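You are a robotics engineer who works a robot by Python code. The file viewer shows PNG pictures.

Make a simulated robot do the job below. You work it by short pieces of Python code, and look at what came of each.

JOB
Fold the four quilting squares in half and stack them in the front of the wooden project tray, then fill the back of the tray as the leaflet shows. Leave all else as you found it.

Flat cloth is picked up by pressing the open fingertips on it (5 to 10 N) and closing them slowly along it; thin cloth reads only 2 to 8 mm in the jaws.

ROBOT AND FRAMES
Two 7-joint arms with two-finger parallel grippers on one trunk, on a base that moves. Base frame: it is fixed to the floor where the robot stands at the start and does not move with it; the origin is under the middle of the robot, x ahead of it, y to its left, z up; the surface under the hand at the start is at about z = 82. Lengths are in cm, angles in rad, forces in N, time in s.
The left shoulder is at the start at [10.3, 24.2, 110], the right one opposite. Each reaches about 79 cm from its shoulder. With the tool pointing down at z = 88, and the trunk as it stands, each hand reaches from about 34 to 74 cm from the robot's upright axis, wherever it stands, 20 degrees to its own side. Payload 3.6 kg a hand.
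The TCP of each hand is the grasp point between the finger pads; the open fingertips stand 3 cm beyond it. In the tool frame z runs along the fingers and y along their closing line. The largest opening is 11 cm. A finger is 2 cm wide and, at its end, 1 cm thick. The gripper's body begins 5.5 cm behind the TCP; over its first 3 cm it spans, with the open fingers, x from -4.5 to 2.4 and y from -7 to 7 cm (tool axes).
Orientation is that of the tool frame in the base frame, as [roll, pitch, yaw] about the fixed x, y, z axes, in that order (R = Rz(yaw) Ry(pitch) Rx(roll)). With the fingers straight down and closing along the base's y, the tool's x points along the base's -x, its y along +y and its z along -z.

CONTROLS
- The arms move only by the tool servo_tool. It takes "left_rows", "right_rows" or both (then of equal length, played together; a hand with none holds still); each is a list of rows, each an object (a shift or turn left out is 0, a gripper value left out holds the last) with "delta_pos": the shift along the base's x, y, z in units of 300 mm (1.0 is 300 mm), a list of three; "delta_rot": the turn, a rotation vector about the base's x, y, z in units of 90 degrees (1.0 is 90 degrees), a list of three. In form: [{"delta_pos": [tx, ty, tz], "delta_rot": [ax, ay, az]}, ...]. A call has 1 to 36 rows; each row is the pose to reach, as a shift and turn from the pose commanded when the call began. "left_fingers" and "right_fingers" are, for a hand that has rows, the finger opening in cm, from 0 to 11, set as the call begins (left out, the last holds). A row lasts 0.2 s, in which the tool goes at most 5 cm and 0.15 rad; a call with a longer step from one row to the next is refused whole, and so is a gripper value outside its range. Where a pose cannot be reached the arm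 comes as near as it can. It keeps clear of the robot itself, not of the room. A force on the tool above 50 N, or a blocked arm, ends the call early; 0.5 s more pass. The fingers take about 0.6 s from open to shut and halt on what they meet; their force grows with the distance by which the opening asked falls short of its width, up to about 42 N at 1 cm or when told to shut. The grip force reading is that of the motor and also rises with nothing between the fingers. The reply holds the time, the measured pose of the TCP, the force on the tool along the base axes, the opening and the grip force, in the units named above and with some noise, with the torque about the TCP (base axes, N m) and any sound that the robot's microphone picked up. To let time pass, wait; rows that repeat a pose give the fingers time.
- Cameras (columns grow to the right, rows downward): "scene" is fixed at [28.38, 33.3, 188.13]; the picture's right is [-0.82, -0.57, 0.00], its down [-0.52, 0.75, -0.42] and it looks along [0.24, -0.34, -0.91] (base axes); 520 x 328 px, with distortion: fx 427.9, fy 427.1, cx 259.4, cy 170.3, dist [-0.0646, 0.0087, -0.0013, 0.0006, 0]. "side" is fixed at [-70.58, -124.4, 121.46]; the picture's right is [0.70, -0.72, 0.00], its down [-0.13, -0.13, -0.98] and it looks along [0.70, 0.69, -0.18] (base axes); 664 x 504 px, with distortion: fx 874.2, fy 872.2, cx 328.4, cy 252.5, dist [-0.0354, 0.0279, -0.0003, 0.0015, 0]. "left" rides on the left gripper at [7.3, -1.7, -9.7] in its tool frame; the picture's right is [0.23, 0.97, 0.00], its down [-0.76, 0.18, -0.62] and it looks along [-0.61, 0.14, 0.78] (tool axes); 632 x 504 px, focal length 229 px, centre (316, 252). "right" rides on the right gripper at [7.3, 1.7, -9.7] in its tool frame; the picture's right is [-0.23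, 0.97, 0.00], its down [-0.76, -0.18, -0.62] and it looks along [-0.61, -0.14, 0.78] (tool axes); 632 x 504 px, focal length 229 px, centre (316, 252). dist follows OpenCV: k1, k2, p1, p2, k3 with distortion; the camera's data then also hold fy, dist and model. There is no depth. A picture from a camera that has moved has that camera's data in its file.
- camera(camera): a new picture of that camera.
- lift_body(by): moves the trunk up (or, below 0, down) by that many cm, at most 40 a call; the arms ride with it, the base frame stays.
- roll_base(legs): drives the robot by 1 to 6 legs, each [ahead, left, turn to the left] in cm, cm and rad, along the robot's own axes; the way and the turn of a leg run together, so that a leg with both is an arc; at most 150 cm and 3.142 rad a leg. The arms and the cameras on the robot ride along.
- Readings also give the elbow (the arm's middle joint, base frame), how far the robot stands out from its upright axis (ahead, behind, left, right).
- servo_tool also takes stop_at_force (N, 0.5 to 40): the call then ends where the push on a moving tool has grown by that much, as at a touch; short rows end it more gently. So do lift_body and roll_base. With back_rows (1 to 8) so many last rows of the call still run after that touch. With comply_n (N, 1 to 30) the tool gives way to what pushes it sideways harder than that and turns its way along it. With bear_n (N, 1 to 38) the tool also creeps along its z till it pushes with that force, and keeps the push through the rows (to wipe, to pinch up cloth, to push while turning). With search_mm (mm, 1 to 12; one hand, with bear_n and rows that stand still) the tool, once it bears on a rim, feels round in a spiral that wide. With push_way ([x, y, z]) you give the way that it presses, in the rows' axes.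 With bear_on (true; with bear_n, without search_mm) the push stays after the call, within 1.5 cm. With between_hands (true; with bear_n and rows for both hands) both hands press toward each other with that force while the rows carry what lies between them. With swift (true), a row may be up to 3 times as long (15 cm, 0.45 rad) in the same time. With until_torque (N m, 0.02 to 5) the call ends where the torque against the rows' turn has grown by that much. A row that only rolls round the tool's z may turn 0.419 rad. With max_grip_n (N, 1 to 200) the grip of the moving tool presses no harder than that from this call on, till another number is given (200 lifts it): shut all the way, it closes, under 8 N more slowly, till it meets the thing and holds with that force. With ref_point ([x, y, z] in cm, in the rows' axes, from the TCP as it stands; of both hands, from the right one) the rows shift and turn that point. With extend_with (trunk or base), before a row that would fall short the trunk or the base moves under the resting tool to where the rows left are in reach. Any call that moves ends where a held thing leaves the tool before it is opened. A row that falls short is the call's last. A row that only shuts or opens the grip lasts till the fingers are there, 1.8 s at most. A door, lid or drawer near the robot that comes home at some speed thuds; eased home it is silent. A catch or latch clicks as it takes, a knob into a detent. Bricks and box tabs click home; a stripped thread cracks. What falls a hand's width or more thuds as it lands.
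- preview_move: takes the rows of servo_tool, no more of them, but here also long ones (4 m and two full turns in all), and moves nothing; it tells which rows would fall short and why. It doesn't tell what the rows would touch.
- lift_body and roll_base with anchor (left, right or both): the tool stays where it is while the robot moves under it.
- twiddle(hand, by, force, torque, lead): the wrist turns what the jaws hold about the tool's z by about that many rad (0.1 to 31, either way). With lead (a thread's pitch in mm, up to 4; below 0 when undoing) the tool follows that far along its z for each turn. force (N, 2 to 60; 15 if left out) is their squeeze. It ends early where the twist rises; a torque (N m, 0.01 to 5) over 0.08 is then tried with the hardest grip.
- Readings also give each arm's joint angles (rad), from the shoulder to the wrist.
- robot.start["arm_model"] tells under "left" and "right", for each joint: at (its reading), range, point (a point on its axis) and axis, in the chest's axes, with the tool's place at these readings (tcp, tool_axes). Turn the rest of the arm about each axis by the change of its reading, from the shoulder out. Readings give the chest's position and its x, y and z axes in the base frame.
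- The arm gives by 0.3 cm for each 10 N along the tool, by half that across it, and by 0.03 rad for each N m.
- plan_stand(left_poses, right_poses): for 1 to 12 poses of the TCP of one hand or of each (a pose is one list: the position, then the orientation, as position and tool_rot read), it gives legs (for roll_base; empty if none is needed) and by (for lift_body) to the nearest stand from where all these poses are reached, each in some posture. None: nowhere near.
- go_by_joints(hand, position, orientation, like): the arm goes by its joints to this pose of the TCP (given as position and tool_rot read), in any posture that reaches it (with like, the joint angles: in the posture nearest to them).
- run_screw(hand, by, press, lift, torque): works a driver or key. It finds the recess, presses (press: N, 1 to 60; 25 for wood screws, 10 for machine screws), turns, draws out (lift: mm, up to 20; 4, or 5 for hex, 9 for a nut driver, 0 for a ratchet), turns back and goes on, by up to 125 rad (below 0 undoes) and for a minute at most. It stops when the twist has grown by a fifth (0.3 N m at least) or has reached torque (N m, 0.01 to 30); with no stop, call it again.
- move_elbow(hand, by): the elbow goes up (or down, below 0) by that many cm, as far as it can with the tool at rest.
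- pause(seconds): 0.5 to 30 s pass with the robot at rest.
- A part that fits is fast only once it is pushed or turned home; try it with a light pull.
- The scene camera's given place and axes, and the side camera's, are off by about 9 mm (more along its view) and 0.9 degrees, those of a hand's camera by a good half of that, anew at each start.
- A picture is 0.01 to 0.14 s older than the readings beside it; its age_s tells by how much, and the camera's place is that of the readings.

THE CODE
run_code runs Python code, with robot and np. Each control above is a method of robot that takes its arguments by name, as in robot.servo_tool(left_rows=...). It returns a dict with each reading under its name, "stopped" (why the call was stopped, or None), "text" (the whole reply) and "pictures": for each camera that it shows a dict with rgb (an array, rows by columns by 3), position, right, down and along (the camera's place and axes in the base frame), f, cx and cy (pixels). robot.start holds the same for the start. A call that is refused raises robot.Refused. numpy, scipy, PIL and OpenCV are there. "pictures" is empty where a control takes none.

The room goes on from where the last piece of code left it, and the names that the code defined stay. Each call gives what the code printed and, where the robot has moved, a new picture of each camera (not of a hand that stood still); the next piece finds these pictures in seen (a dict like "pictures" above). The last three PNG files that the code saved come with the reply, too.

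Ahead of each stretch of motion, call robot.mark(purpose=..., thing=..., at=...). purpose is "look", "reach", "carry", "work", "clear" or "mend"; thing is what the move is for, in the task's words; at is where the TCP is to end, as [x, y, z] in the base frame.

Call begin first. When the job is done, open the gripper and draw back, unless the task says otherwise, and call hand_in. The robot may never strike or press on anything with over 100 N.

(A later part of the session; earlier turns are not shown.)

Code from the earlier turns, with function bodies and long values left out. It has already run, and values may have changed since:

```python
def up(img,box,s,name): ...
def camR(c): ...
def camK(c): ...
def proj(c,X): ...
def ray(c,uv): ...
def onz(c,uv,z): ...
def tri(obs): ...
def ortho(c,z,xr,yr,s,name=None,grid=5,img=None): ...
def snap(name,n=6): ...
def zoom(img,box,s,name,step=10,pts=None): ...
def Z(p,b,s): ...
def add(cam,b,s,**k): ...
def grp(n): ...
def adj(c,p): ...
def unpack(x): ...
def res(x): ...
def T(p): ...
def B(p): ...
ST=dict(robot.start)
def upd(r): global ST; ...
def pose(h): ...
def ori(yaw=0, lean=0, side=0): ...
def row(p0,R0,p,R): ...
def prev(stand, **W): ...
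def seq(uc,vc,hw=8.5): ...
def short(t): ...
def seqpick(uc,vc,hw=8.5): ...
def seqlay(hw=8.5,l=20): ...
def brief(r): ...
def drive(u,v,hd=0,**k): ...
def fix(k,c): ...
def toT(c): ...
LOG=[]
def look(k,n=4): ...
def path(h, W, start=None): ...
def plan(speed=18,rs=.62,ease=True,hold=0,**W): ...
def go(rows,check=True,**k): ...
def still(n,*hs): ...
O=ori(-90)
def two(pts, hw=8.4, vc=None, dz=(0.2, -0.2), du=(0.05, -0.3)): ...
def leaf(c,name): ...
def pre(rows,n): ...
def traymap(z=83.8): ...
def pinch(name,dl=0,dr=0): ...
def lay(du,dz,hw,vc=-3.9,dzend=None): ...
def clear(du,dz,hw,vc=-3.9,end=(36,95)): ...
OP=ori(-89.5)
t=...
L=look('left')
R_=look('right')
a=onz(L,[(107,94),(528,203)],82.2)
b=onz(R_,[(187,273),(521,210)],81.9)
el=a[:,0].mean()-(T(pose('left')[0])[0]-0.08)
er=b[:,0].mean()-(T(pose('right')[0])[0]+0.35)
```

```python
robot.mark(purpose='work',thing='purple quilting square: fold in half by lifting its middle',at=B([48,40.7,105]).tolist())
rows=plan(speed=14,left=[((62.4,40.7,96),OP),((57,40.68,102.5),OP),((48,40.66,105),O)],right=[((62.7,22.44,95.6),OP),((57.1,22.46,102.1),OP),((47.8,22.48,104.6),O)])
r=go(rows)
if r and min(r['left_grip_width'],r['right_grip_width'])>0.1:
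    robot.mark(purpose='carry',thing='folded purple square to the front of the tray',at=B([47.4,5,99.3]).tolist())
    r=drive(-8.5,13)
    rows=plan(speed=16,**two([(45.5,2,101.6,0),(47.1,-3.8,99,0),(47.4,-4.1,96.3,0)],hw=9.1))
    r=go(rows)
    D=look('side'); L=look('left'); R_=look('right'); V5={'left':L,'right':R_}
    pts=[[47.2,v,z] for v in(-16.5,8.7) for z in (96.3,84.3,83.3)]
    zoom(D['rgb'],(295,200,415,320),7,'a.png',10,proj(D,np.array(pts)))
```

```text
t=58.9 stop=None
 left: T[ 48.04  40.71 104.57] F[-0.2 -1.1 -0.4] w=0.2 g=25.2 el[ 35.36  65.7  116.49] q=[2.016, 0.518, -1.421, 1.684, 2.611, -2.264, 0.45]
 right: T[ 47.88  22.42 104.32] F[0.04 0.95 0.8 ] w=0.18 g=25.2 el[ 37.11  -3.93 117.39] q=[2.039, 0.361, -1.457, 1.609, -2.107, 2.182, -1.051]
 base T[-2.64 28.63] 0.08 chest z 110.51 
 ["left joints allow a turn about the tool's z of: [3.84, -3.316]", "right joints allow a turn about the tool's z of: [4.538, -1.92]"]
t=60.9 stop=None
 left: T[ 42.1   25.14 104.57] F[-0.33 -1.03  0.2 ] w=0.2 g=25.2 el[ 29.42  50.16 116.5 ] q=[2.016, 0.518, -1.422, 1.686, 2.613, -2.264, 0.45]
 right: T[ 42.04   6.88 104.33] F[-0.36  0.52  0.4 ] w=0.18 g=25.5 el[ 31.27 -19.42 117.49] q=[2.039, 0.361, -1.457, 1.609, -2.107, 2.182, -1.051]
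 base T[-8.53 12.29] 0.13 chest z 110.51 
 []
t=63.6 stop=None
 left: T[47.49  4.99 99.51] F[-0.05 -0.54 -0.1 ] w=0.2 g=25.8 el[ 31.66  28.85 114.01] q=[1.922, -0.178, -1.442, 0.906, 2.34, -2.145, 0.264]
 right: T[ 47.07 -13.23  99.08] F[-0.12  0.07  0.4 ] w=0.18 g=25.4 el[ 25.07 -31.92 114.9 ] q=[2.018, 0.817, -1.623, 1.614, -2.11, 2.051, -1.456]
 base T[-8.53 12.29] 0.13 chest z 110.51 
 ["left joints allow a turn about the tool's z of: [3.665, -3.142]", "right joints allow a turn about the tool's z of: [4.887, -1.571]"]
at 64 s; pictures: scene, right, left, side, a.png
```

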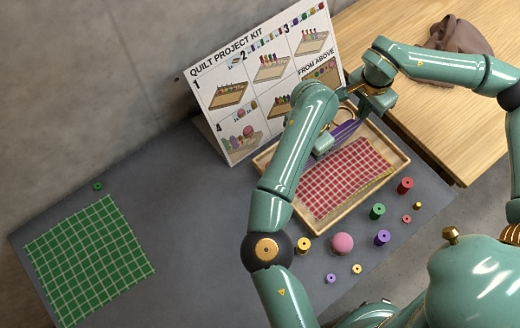

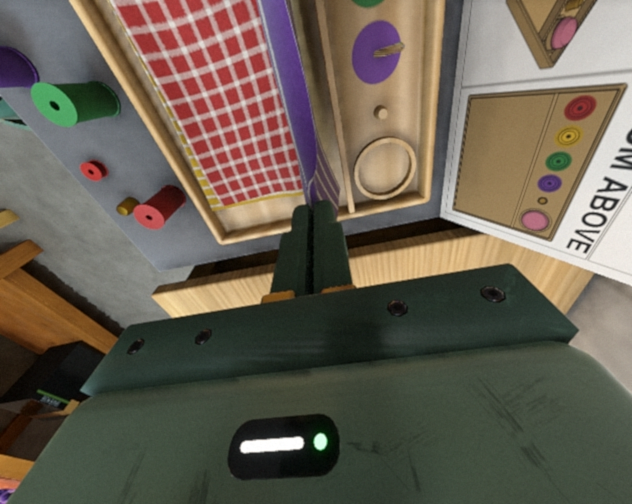

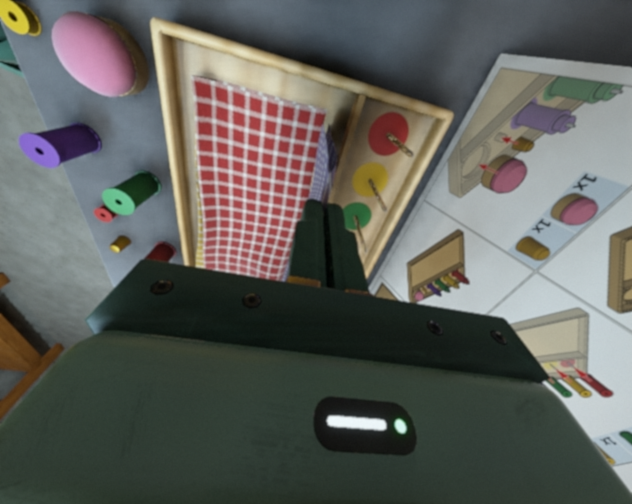

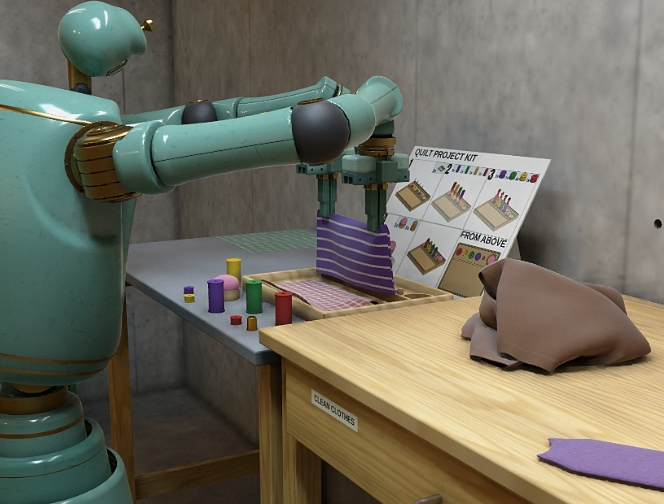

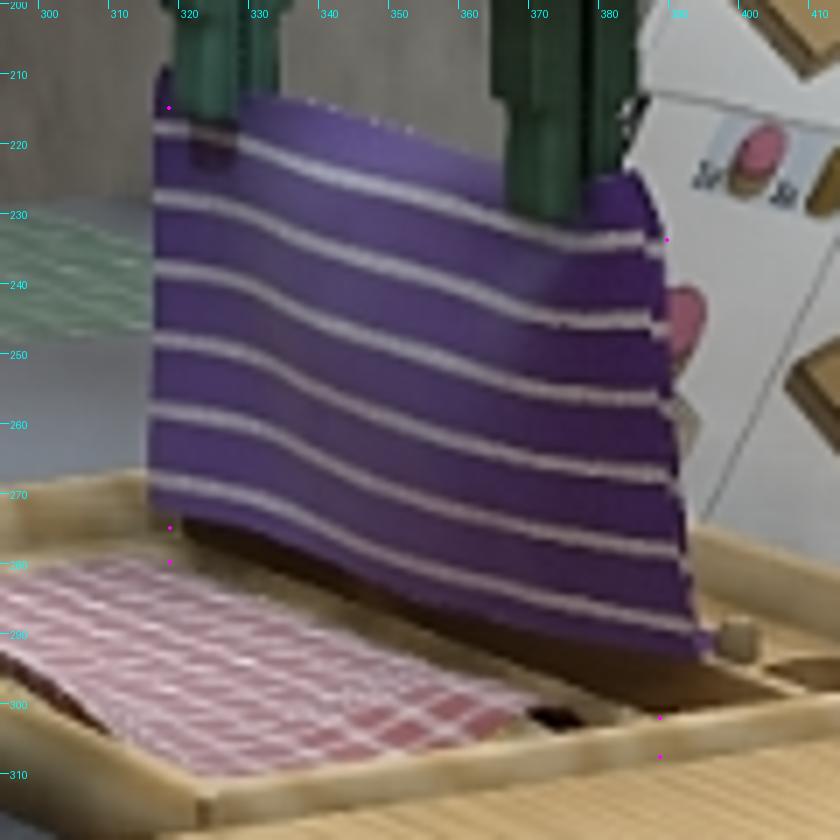

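```python
rows=plan(speed=9,**two([(46.7,-4.1,95.0,0),(45.0,-4.1,93.7,5),(42.1,-4.1,91.6,13),(38.9,-4.1,89.0,21),(36.2,-4.1,86.3,25)],hw=9.12))
r=go(rows)
```

```text
t=66.5 stop=None
 left: T[34.96  5.09 89.21] F[ 0.11 -1.11 -0.1 ] w=0.2 g=25.0 el[ 32.82  33.24 110.41] q=[1.822, -0.038, -1.702, 1.845, 1.761, -1.92, 0.953]
 right: T[ 34.66 -13.19  88.82] F[0.22 0.69 0.8 ] w=0.2 g=25.6 el[ 15.11 -39.58 108.09] q=[1.653, 1.23, -1.585, 2.48, -2.648, 1.67, -0.766]
 base T[-8.53 12.29] 0.13 chest z 110.6 
 ["left joints allow a turn about the tool's z of: [4.014, -2.094]", "right joints allow a turn about the tool's z of: [4.014, -2.618]"]
at 66 s; pictures: scene, right, left, side
```

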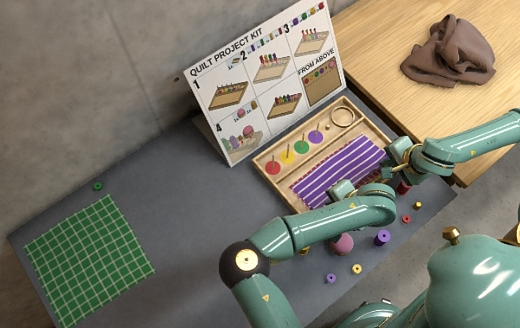

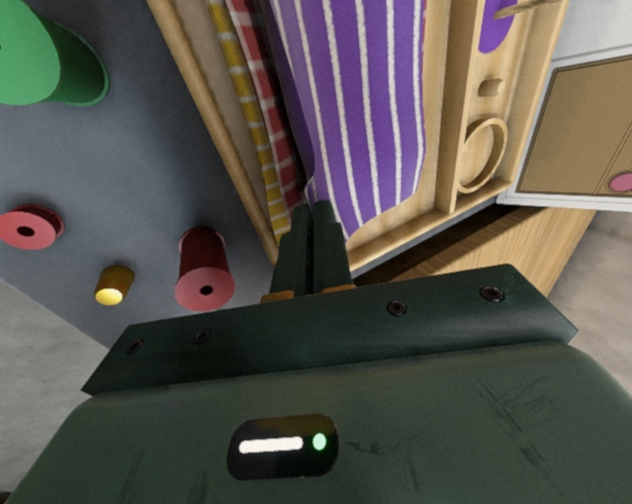

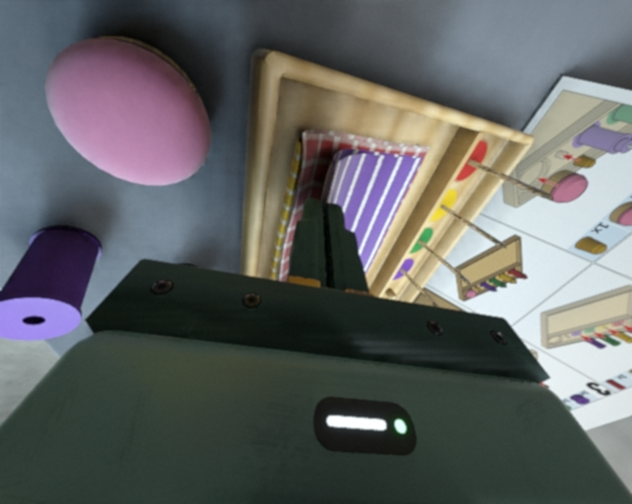

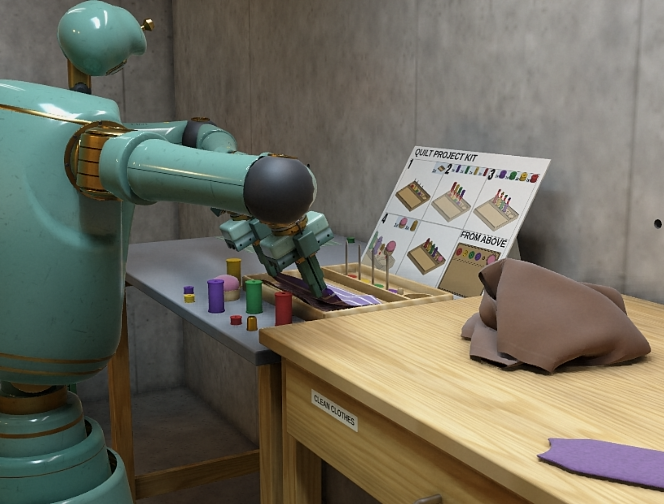

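```python
robot.mark(purpose='clear',thing='folded purple square',at=B([37,5,99]).tolist())
r=go(clear(0.1,1.3,9.15,vc=-4.1,end=(37,96)),left_fingers=1.8,right_fingers=1.8)
D=look('side'); L=look('left'); R_=look('right'); traymap(84.5)
```

```text
t=69.1 stop=None
 left: T[37.07  5.06 99.23] F[-0.19 -0.06 -0.2 ] w=1.78 g=0.1 el[ 32.52  33.56 115.11] q=[1.96, -0.024, -1.485, 1.484, 2.398, -2.042, 0.627]
 right: T[ 36.7  -13.24  98.8 ] F[-0.08 -0.44  0.3 ] w=1.78 g=0.1 el[ 20.15 -36.55 113.21] q=[1.97, 1.04, -1.503, 2.073, -2.121, 2.122, -1.244]
 base T[-8.53 12.29] 0.13 chest z 110.45 
 ["left joints allow a turn about the tool's z of: [4.189, -2.967]", "right joints allow a turn about the tool's z of: [4.712, -1.745]"]
at 69 s; pictures: scene, right, left, side, a.png, c.png
```

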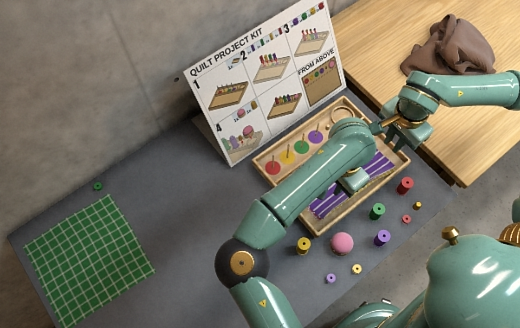

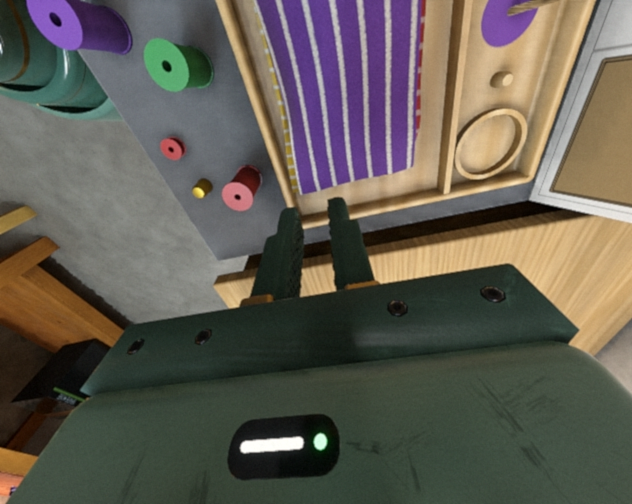

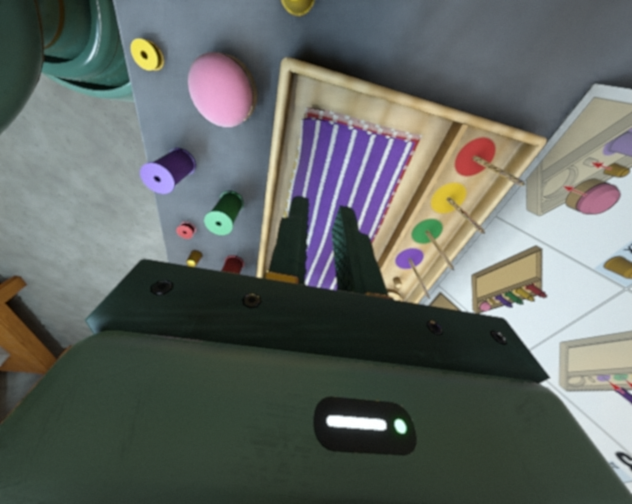

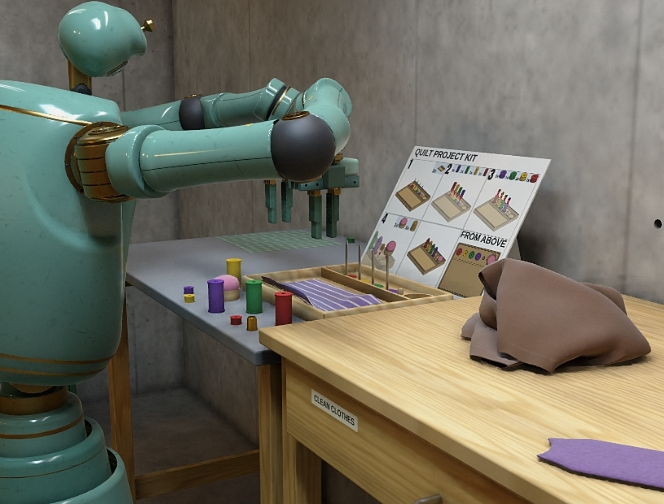

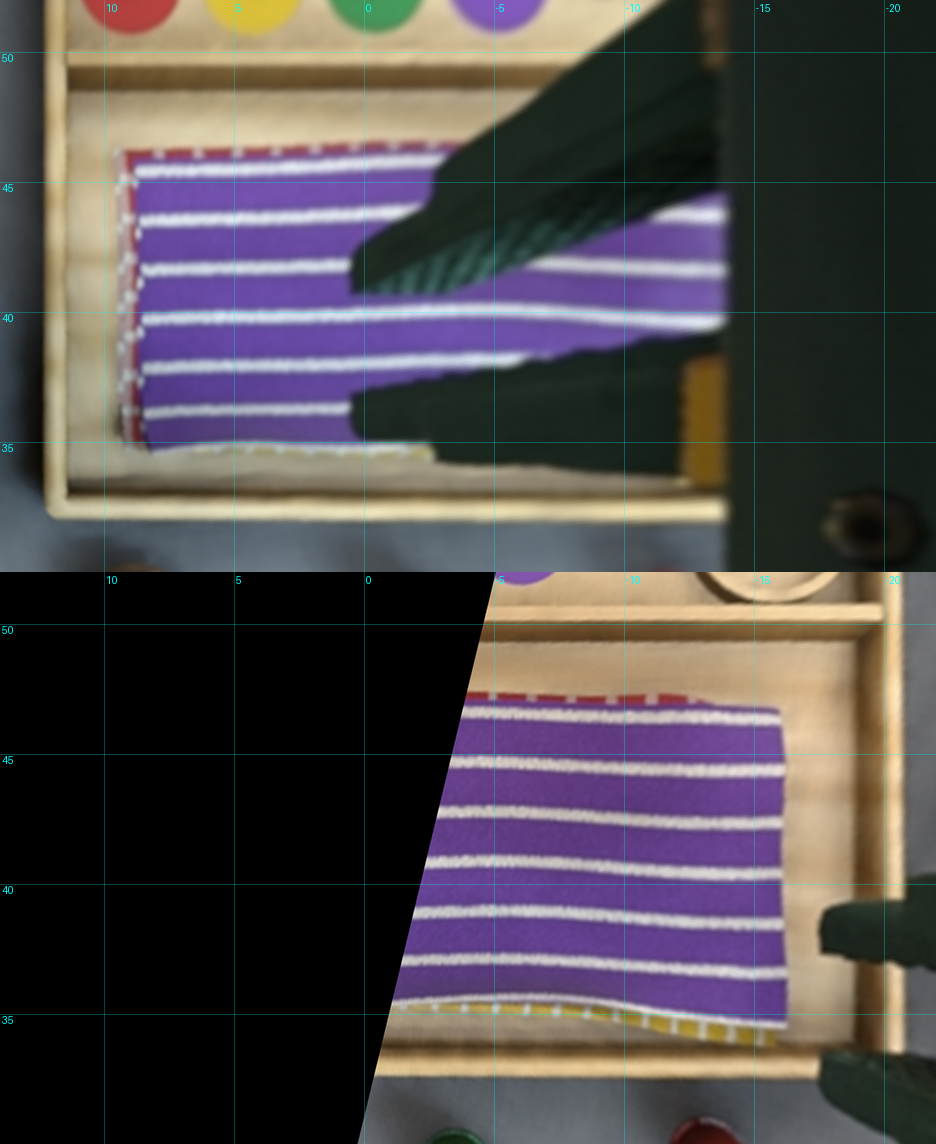

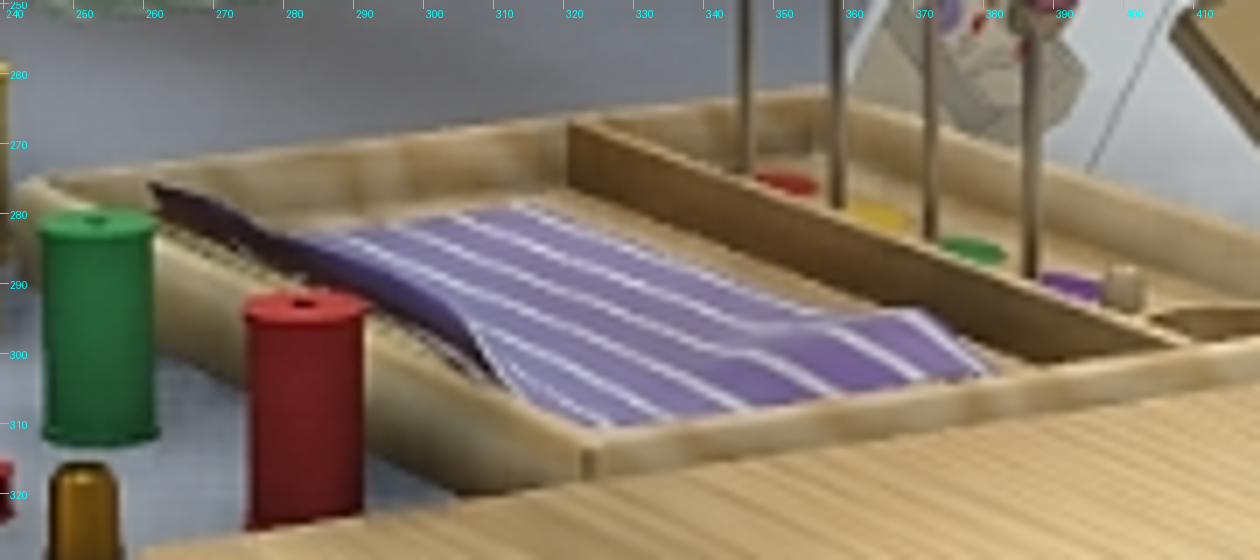

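```python
print(ST['stands out'])
print([(i,c['name'],c['st']['time_s']) for i,c in enumerate(LOG)])
bx,by,bh=ST['robot x, y, heading']; cb=T([bx,by,0])
def circ(c0,r,z,n=90): a=np.linspace(0,2*np.pi,n); return np.c_[c0[0]+r*np.cos(a),c0[1]+r*np.sin(a),np.full(n,z)]
def bright(im,g=.6): return (255*(np.asarray(im)/255.)**g).astype(np.uint8)
zoom(bright(R_['rgb']),(0,0,200,200),5,'a.png',20,proj(R_,np.r_[circ(cb,27,0),circ(cb,27,25)]))
zoom(bright(D['rgb']),(0,250,300,504),4,'b.png',20,proj(D,np.r_[circ(cb,27,25),circ(cb,15,40),[[u,v,z] for u in(20,24.5) for v in(67.5,72) for z in range(20,80,5)]]))
S=look('scene'); zoom(bright(S['rgb']),(300,220,520,328),5,'c.png',20,proj(S,np.r_[circ(cb,27,0),circ(cb,27,25)]))
```

```text
[51.0, 31.0, 30.0, 56.0]
[(0, 'scene', 1.9), (1, 'side', 1.9), (2, 'right', 1.9), (3, 'left', 1.9), (4, 'left', 6.3), (5, 'right', 6.3), (6, 'left', 10.9), (7, 'right', 10.9), (8, 'side', 13.4), (9, 'left', 13.4), (10, 'side', 17.4), (11, 'left', 17.4), (12, 'right', 17.4), (13, 'side', 23.3), (14, 'left', 23.3), (15, 'right', 23.3), (16, 'left', 28.5), (17, 'right', 28.5), (18, 'side', 41.3), (19, 'left', 41.3), (20, 'right', 41.3), (21, 'side', 47.0), (22, 'left', 47.0), (23, 'right', 47.0), (24, 'left', 51.6), (25, 'right', 51.6), (26, 'side', 63.6), (27, 'left', 63.6), (28, 'right', 63.6), (29, 'side', 69.1), (30, 'left', 69.1), (31, 'right', 69.1)]
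at 69 s; pictures: a.png, b.png, c.png
```

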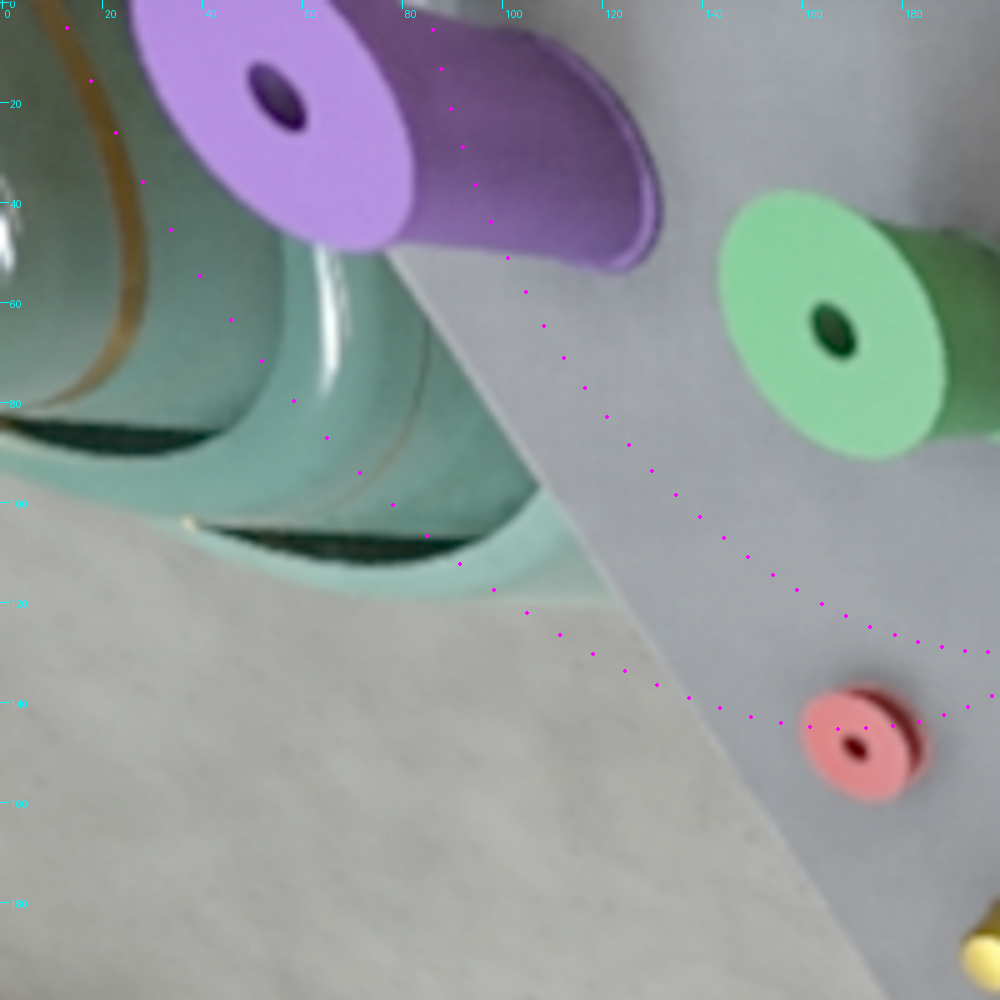

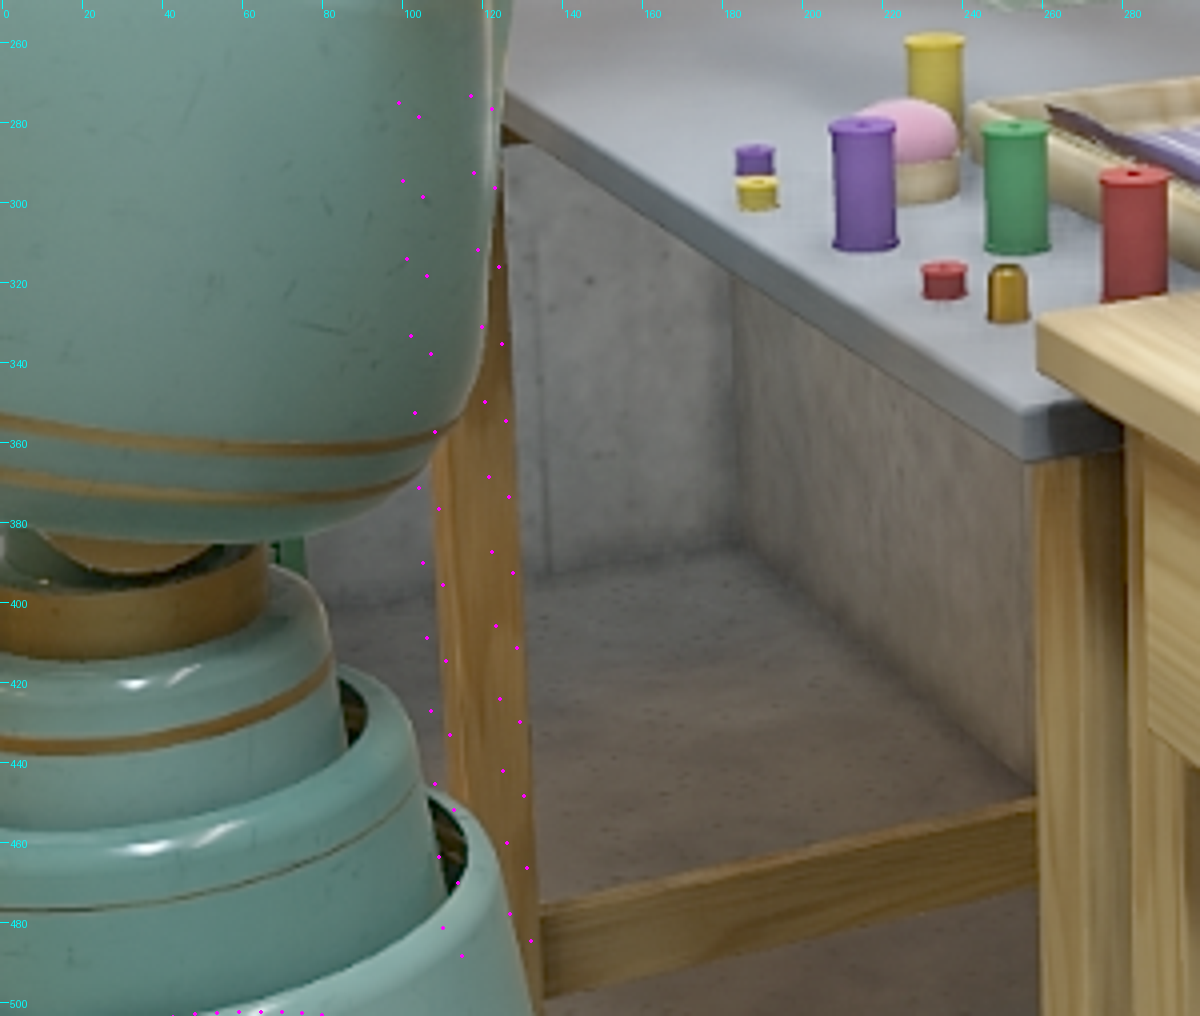

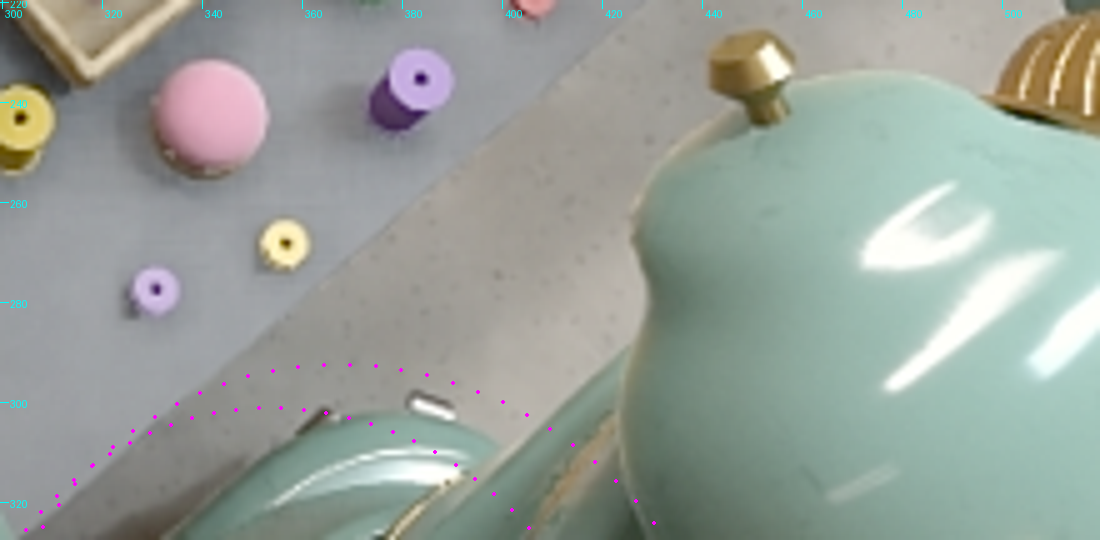

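```python
robot.mark(purpose='reach',thing='green quilting square',at=B([63.7,68.75,85.2]).tolist())
OG=ori(-92.3)
t=prev((-1.5,47.5,6),left=[((63.7,68.75,92),OG),((63.7,68.75,85),OG),((63,68.75,96),OG),((52,66,104.7),O)],right=[((63.1,50.45,92),OG),((63.1,50.45,85),OG),((62.5,50.45,96),OG),((52,47.7,104.3),O)]); print(t)
if 'every row' in t:
    r=drive(-0.8,48,6)
    rows=plan(speed=20,left=[((59,65,96),OG),((63.7,68.75,90.5),OG),((63.7,68.75,85.8),OG)],right=[((58.6,46.7,96),OG),((63.1,50.45,90.5),OG),((63.1,50.45,85.5),OG)])
    r=go(rows,left_fingers=4.0,right_fingers=4.0,)
```

```text
every row is in reach
t=71.8 stop=None
 left: T[45.21 46.84 99.2 ] F[ 0.04  0.22 -0.1 ] w=1.78 g=0.1 el[ 37.76  74.72 115.12] q=[1.96, -0.024, -1.485, 1.485, 2.398, -2.04, 0.628]
 right: T[46.72 28.63 98.86] F[-0.33 -0.3   0.4 ] w=1.78 g=0.0 el[ 32.66   3.62 113.29] q=[1.97, 1.038, -1.503, 2.073, -2.121, 2.122, -1.243]
 base T[-0.53 49.77] 6.15 chest z 110.46 
 []
t=74.7 stop=None
 left: T[63.67 68.69 85.81] F[-0.12  0.07  0.  ] w=3.99 g=0.1 el[ 37.14  80.47 104.69] q=[1.607, 0.159, -1.299, 0.819, 1.906, -1.965, -0.443]
 right: T[63.07 50.38 85.45] F[-0.18 -0.47  0.1 ] w=3.99 g=0.0 el[ 43.15  29.53 107.01] q=[1.709, 0.119, -1.588, 0.918, -2.196, 1.801, -1.178]
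 base T[-0.54 49.78] 6.15 chest z 110.46 
 ["left joints allow a turn about the tool's z of: [2.443, -3.491]", "right joints allow a turn about the tool's z of: [4.363, -1.745]"]
at 75 s; pictures: scene, right, left, side
```

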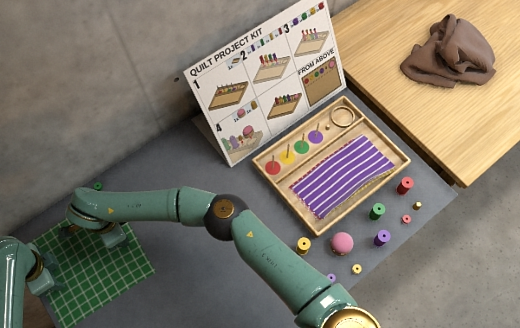

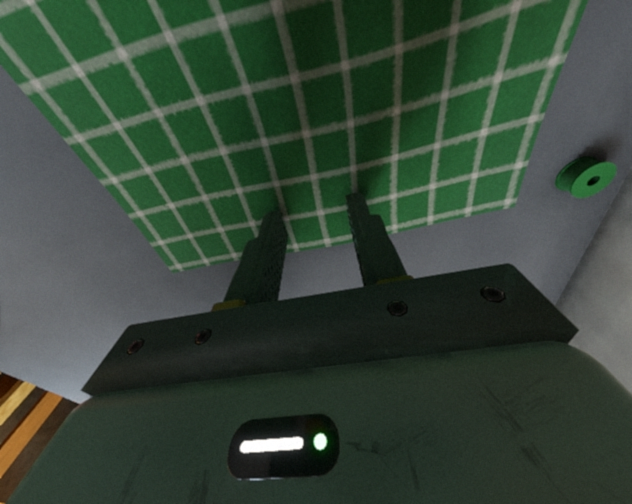

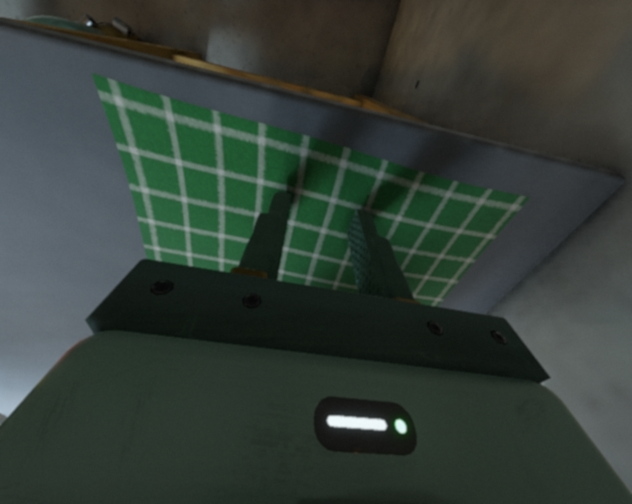

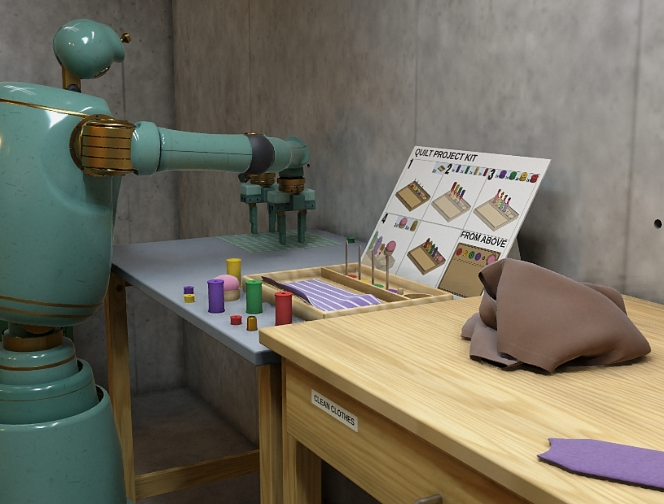

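```python
L=look('left'); R_=look('right'); VG=R_
a=onz(L,[(92,72),(528,196)],82.2); b=onz(R_,[(169,271),(517,205)],81.9); print(a,b)
# middle line between the two edge midpoints, taken at each hand's own v
ma,mb=a.mean(0),b.mean(0); sl=0.04
el=ma[0]-sl*3.3-(T(pose('left')[0])[0]-0.08); er=mb[0]+sl*3.2-(T(pose('right')[0])[0]+0.35); print(el,er)
if max(abs(el),abs(er))<0.9:
    r=pinch('green',el*0.8,er*0.8)
```

```text
[[51.66 73.63 82.2 ]
 [76.19 72.44 82.2 ]] [[50.63 48.65 81.9 ]
 [76.22 47.39 81.9 ]]
0.20482267779794228 0.12715582171235695
t=75.8 stop=None
 left: T[63.85 68.73 85.09] F[0.05 0.54 6.2 ] w=3.99 g=0.1 el[ 37.16  80.05 104.4 ] q=[1.595, 0.143, -1.297, 0.78, 1.881, -1.941, -0.478]
 right: T[63.11 50.5  84.69] F[-2.2  -0.32  8.3 ] w=3.99 g=0.7 el[ 43.02  29.92 106.5 ] q=[1.693, 0.108, -1.588, 0.894, -2.194, 1.782, -1.183]
 base T[-0.54 49.78] 6.15 chest z 110.5 
 ["left joints allow a turn about the tool's z of: [2.443, -3.665]", "right joints allow a turn about the tool's z of: [4.363, -1.92]"]
t=78.6 stop=None
 left: T[63.81 68.63 85.11] F[-0.77  0.51  7.  ] w=0.2 g=25.6 el[ 37.21  79.96 104.38] q=[1.597, 0.14, -1.295, 0.777, 1.885, -1.946, -0.482]
 right: T[63.11 50.48 84.69] F[-2.5   0.01  7.2 ] w=0.2 g=25.5 el[ 42.95  29.79 106.5 ] q=[1.693, 0.112, -1.587, 0.897, -2.19, 1.78, -1.187]
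 base T[-0.53 49.77] 6.15 chest z 110.48 
 ["left joints allow a turn about the tool's z of: [2.443, -3.665]", "right joints allow a turn about the tool's z of: [4.363, -1.745]"]
at 79 s; pictures: scene, right, left, side
```

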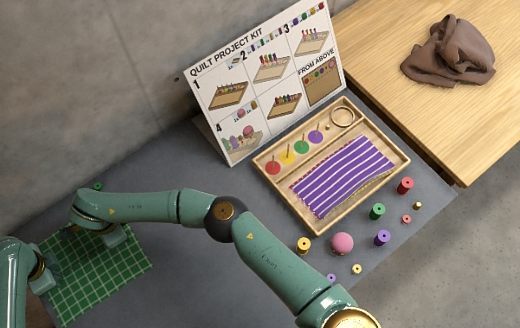

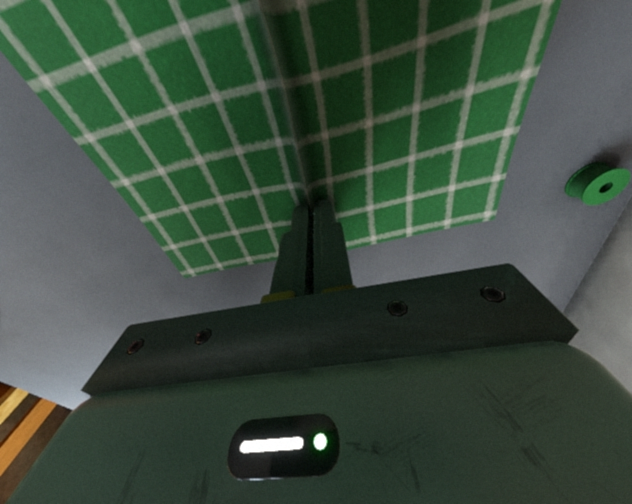

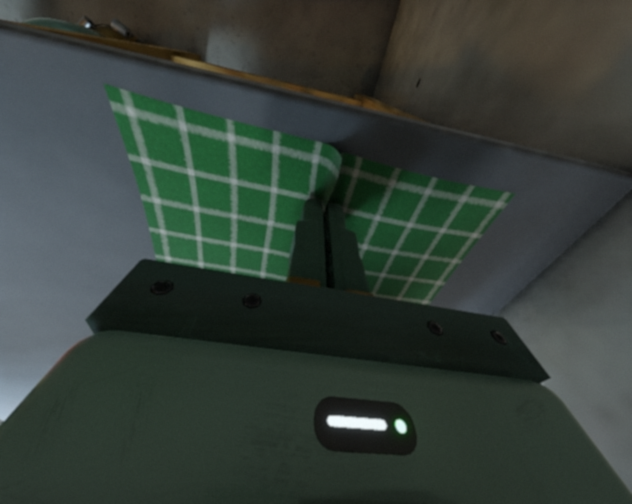

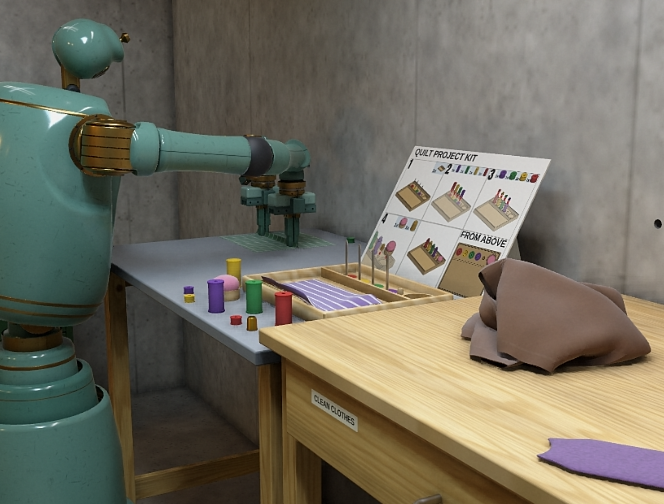

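```python
robot.mark(purpose='work',thing='green quilting square: fold in half by lifting its middle',at=B([49,66,105]).tolist())
def pair(u,v,z,a,hw):
    d=np.array([-np.sin(np.radians(a)),np.cos(np.radians(a)),0])*hw; c=np.array([u,v,z])
    return (c+d+[0,0,.2],ori(-90+a)),(c-d-[0,0,.2],ori(-90+a))
Wp=[pair(62.8,59.55,95.8,-2.2,9.07),pair(58,58.8,102.3,1,9.06),pair(50,57,104.8,5,9.05)]
r=go(plan(speed=14,left=[w[0] for w in Wp],right=[w[1] for w in Wp]))
if r and min(r['left_grip_width'],r['right_grip_width'])>0.1:
    robot.mark(purpose='carry',thing='folded green square to the front of the tray',at=B([47.2,4.6,99.8]).tolist())
    r=drive(-8.6,12.5)
    rows=plan(speed=16,**two([(45.3,1,101.8,0),(46.9,-4.2,99.3,0),(47.2,-4.5,96.8,0)],hw=9.05))
    r=go(rows)
    D=look('side'); L=look('left'); R_=look('right'); V6={'left':L,'right':R_}
    pts=[[47.2,v,z] for v in(-16.5,8.7) for z in (96.8,85.3,83.3)]
    zoom(D['rgb'],(295,200,415,320),7,'a.png',10,proj(D,np.array(pts)))
```

```text
t=81.7 stop=None
 left: T[ 49.24  66.09 104.64] F[-0.11 -0.34 -0.1 ] w=0.2 g=25.2 el[ 33.72  89.57 116.9 ] q=[2.033, 0.471, -1.442, 1.63, 2.595, -2.239, 0.415]
 right: T[ 50.83  47.89 104.29] F[-0.03  0.1   0.7 ] w=0.18 g=25.3 el[ 41.73  21.01 118.01] q=[2.068, 0.387, -1.499, 1.593, -2.07, 2.162, -1.063]
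 base T[-0.53 49.77] 6.15 chest z 110.37 
 ["left joints allow a turn about the tool's z of: [3.84, -3.316]", "right joints allow a turn about the tool's z of: [4.538, -1.92]"]
t=84.8 stop=None
 left: T[ 42.58  23.27 104.72] F[-0.3 -0.4 -0.1] w=0.2 g=26.2 el[ 29.9   48.43 116.91] q=[2.035, 0.469, -1.443, 1.627, 2.597, -2.241, 0.414]
 right: T[ 42.09   5.04 104.34] F[-0.22  0.04  0.7 ] w=0.18 g=25.4 el[ 29.9  -20.44 117.99] q=[2.07, 0.386, -1.501, 1.59, -2.07, 2.162, -1.066]
 base T[-8.56 12.75] -0.67 chest z 110.37 
 []
t=87.3 stop=None
 left: T[47.27  4.56 99.88] F[-0.03  0.1   0.  ] w=0.2 g=25.6 el[ 31.28  28.41 114.41] q=[1.943, -0.18, -1.459, 0.881, 2.36, -2.133, 0.243]
 right: T[ 46.93 -13.58  99.57] F[-0.23 -0.27  0.5 ] w=0.18 g=26.0 el[ 24.3  -31.41 115.6 ] q=[2.054, 0.785, -1.663, 1.566, -2.079, 2.04, -1.482]
 base T[-8.56 12.75] -0.67 chest z 110.37 
 ["left joints allow a turn about the tool's z of: [3.665, -2.967]", "right joints allow a turn about the tool's z of: [4.887, -1.571]"]
at 87 s; pictures: scene, right, left, side, a.png
```

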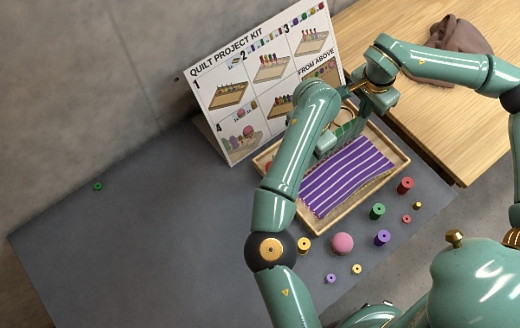

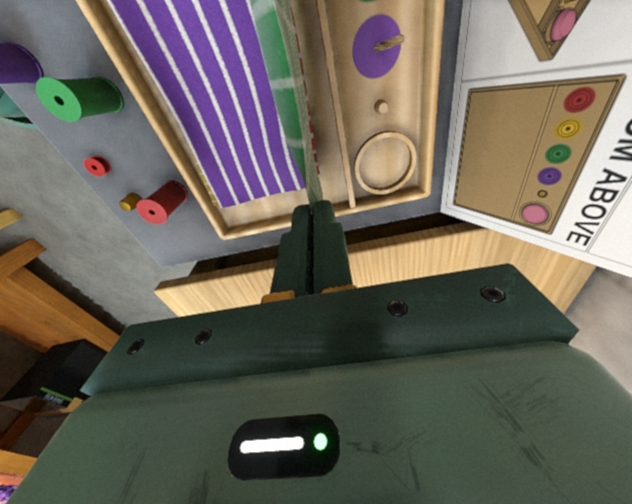

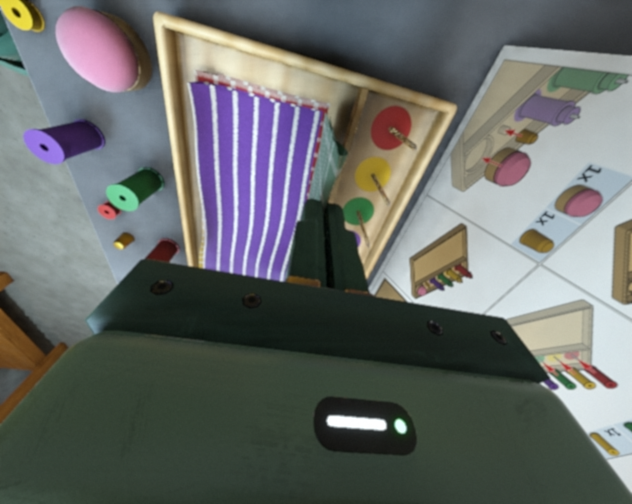

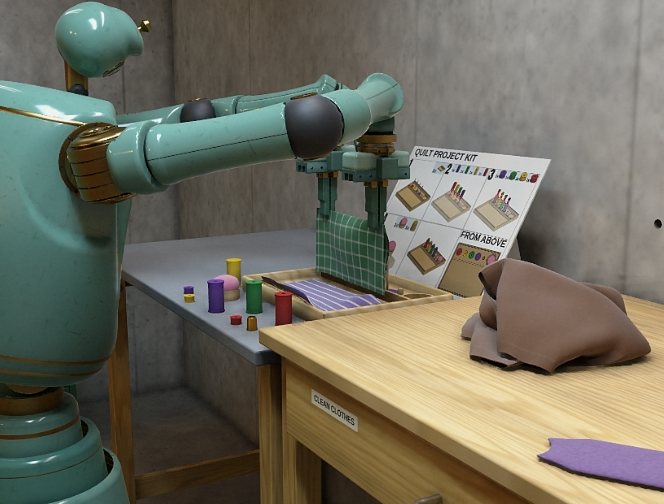

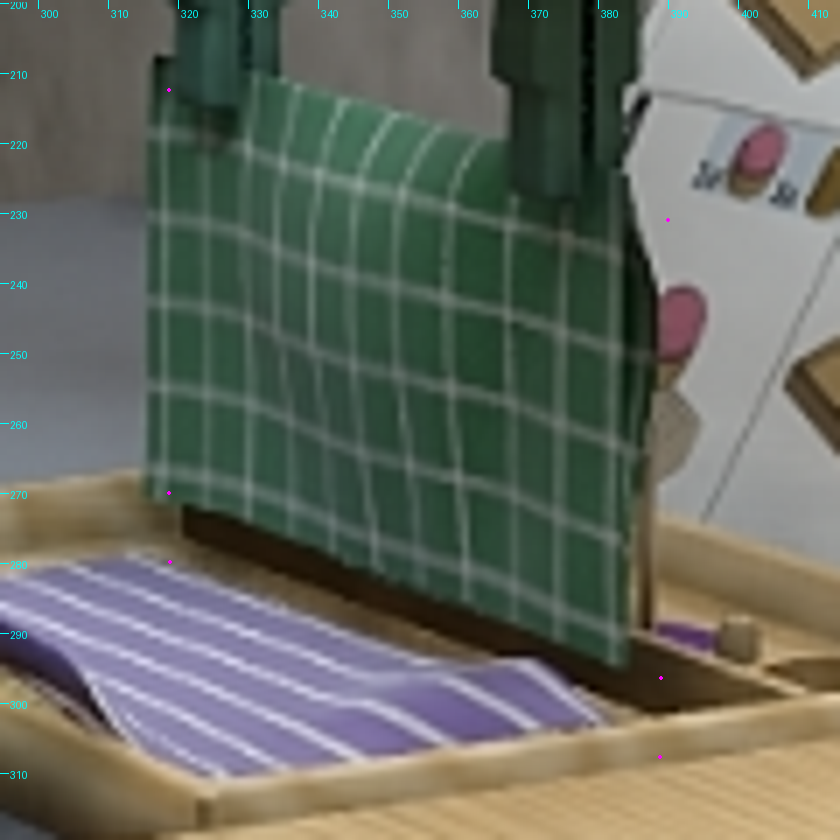

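```python
rows=plan(speed=9,**two([(47.2,-4.4,95.3,0),(45.4,-4.4,94.3,5),(42.4,-4.4,92.2,13),(39.1,-4.4,89.6,21),(36.3,-4.4,87.0,25)],hw=9.08))
r=go(rows)
```

```text
t=90.3 stop=None
 left: T[35.12  4.65 89.99] F[0.1  0.03 0.1 ] w=0.2 g=25.2 el[ 32.46  32.62 111.82] q=[1.88, -0.044, -1.716, 1.819, 1.794, -1.88, 0.937]
 right: T[ 34.73 -13.46  89.58] F[ 0.06 -0.19  0.6 ] w=0.18 g=25.7 el[ 14.37 -39.57 108.99] q=[1.751, 1.216, -1.644, 2.452, -2.588, 1.641, -0.777]
 base T[-8.56 12.75] -0.67 chest z 110.37 
 ["left joints allow a turn about the tool's z of: [4.014, -2.094]", "right joints allow a turn about the tool's z of: [4.014, -2.618]"]
at 90 s; pictures: scene, right, left, side
```

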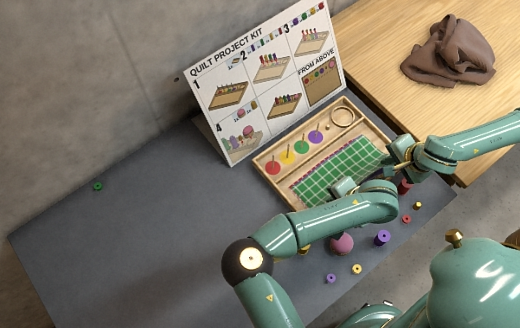

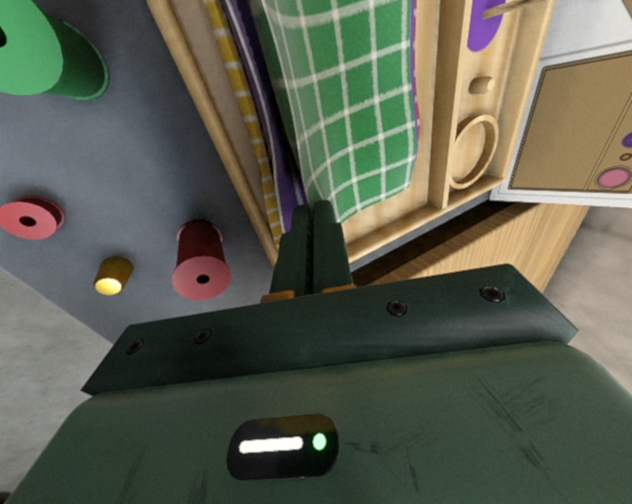

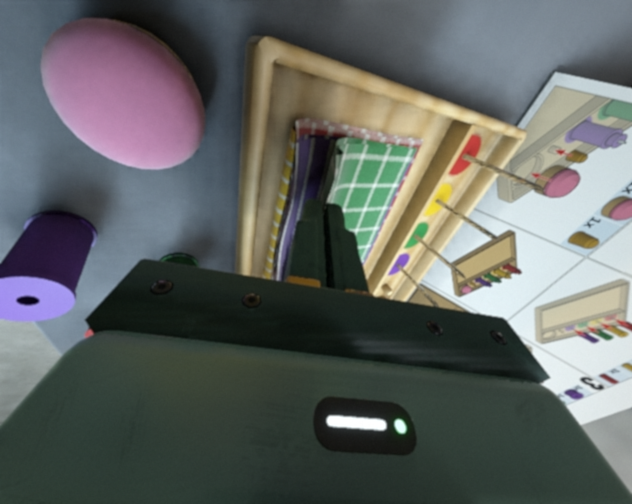

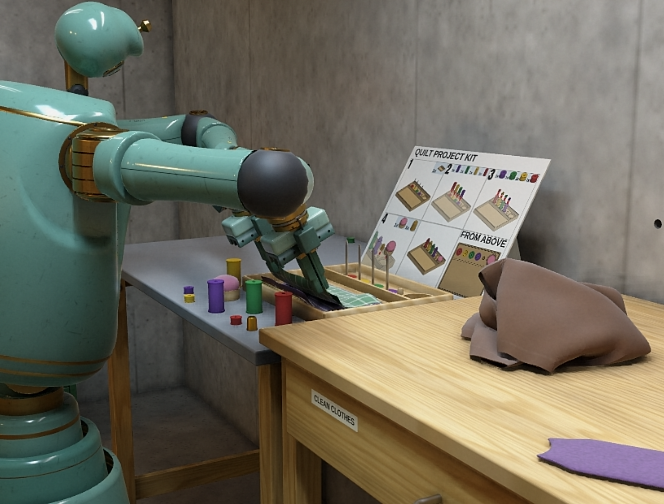

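```python
robot.mark(purpose='clear',thing='folded green square',at=B([37,4.7,99]).tolist())
r=go(clear(0.2,2.0,9.1,vc=-4.4,end=(37,96)),left_fingers=1.8,right_fingers=1.8)
D=look('side'); L=look('left'); R_=look('right'); V7={'left':L,'right':R_}; traymap(85)
```

```text
t=92.7 stop=None
 left: T[37.02  4.74 99.18] F[-0.27  0.23 -0.2 ] w=1.78 g=0.1 el[ 32.07  33.32 115.92] q=[1.991, -0.021, -1.522, 1.461, 2.409, -1.997, 0.588]
 right: T[ 36.69 -13.46  98.83] F[-0.65 -0.29  0.2 ] w=1.78 g=0.1 el[ 19.25 -36.31 114.11] q=[2.03, 1.016, -1.576, 2.039, -2.084, 2.073, -1.25]
 base T[-8.56 12.75] -0.67 chest z 110.37 
 ["left joints allow a turn about the tool's z of: [4.189, -2.967]", "right joints allow a turn about the tool's z of: [4.712, -1.745]"]
at 93 s; pictures: scene, right, left, side, a.png, c.png
```

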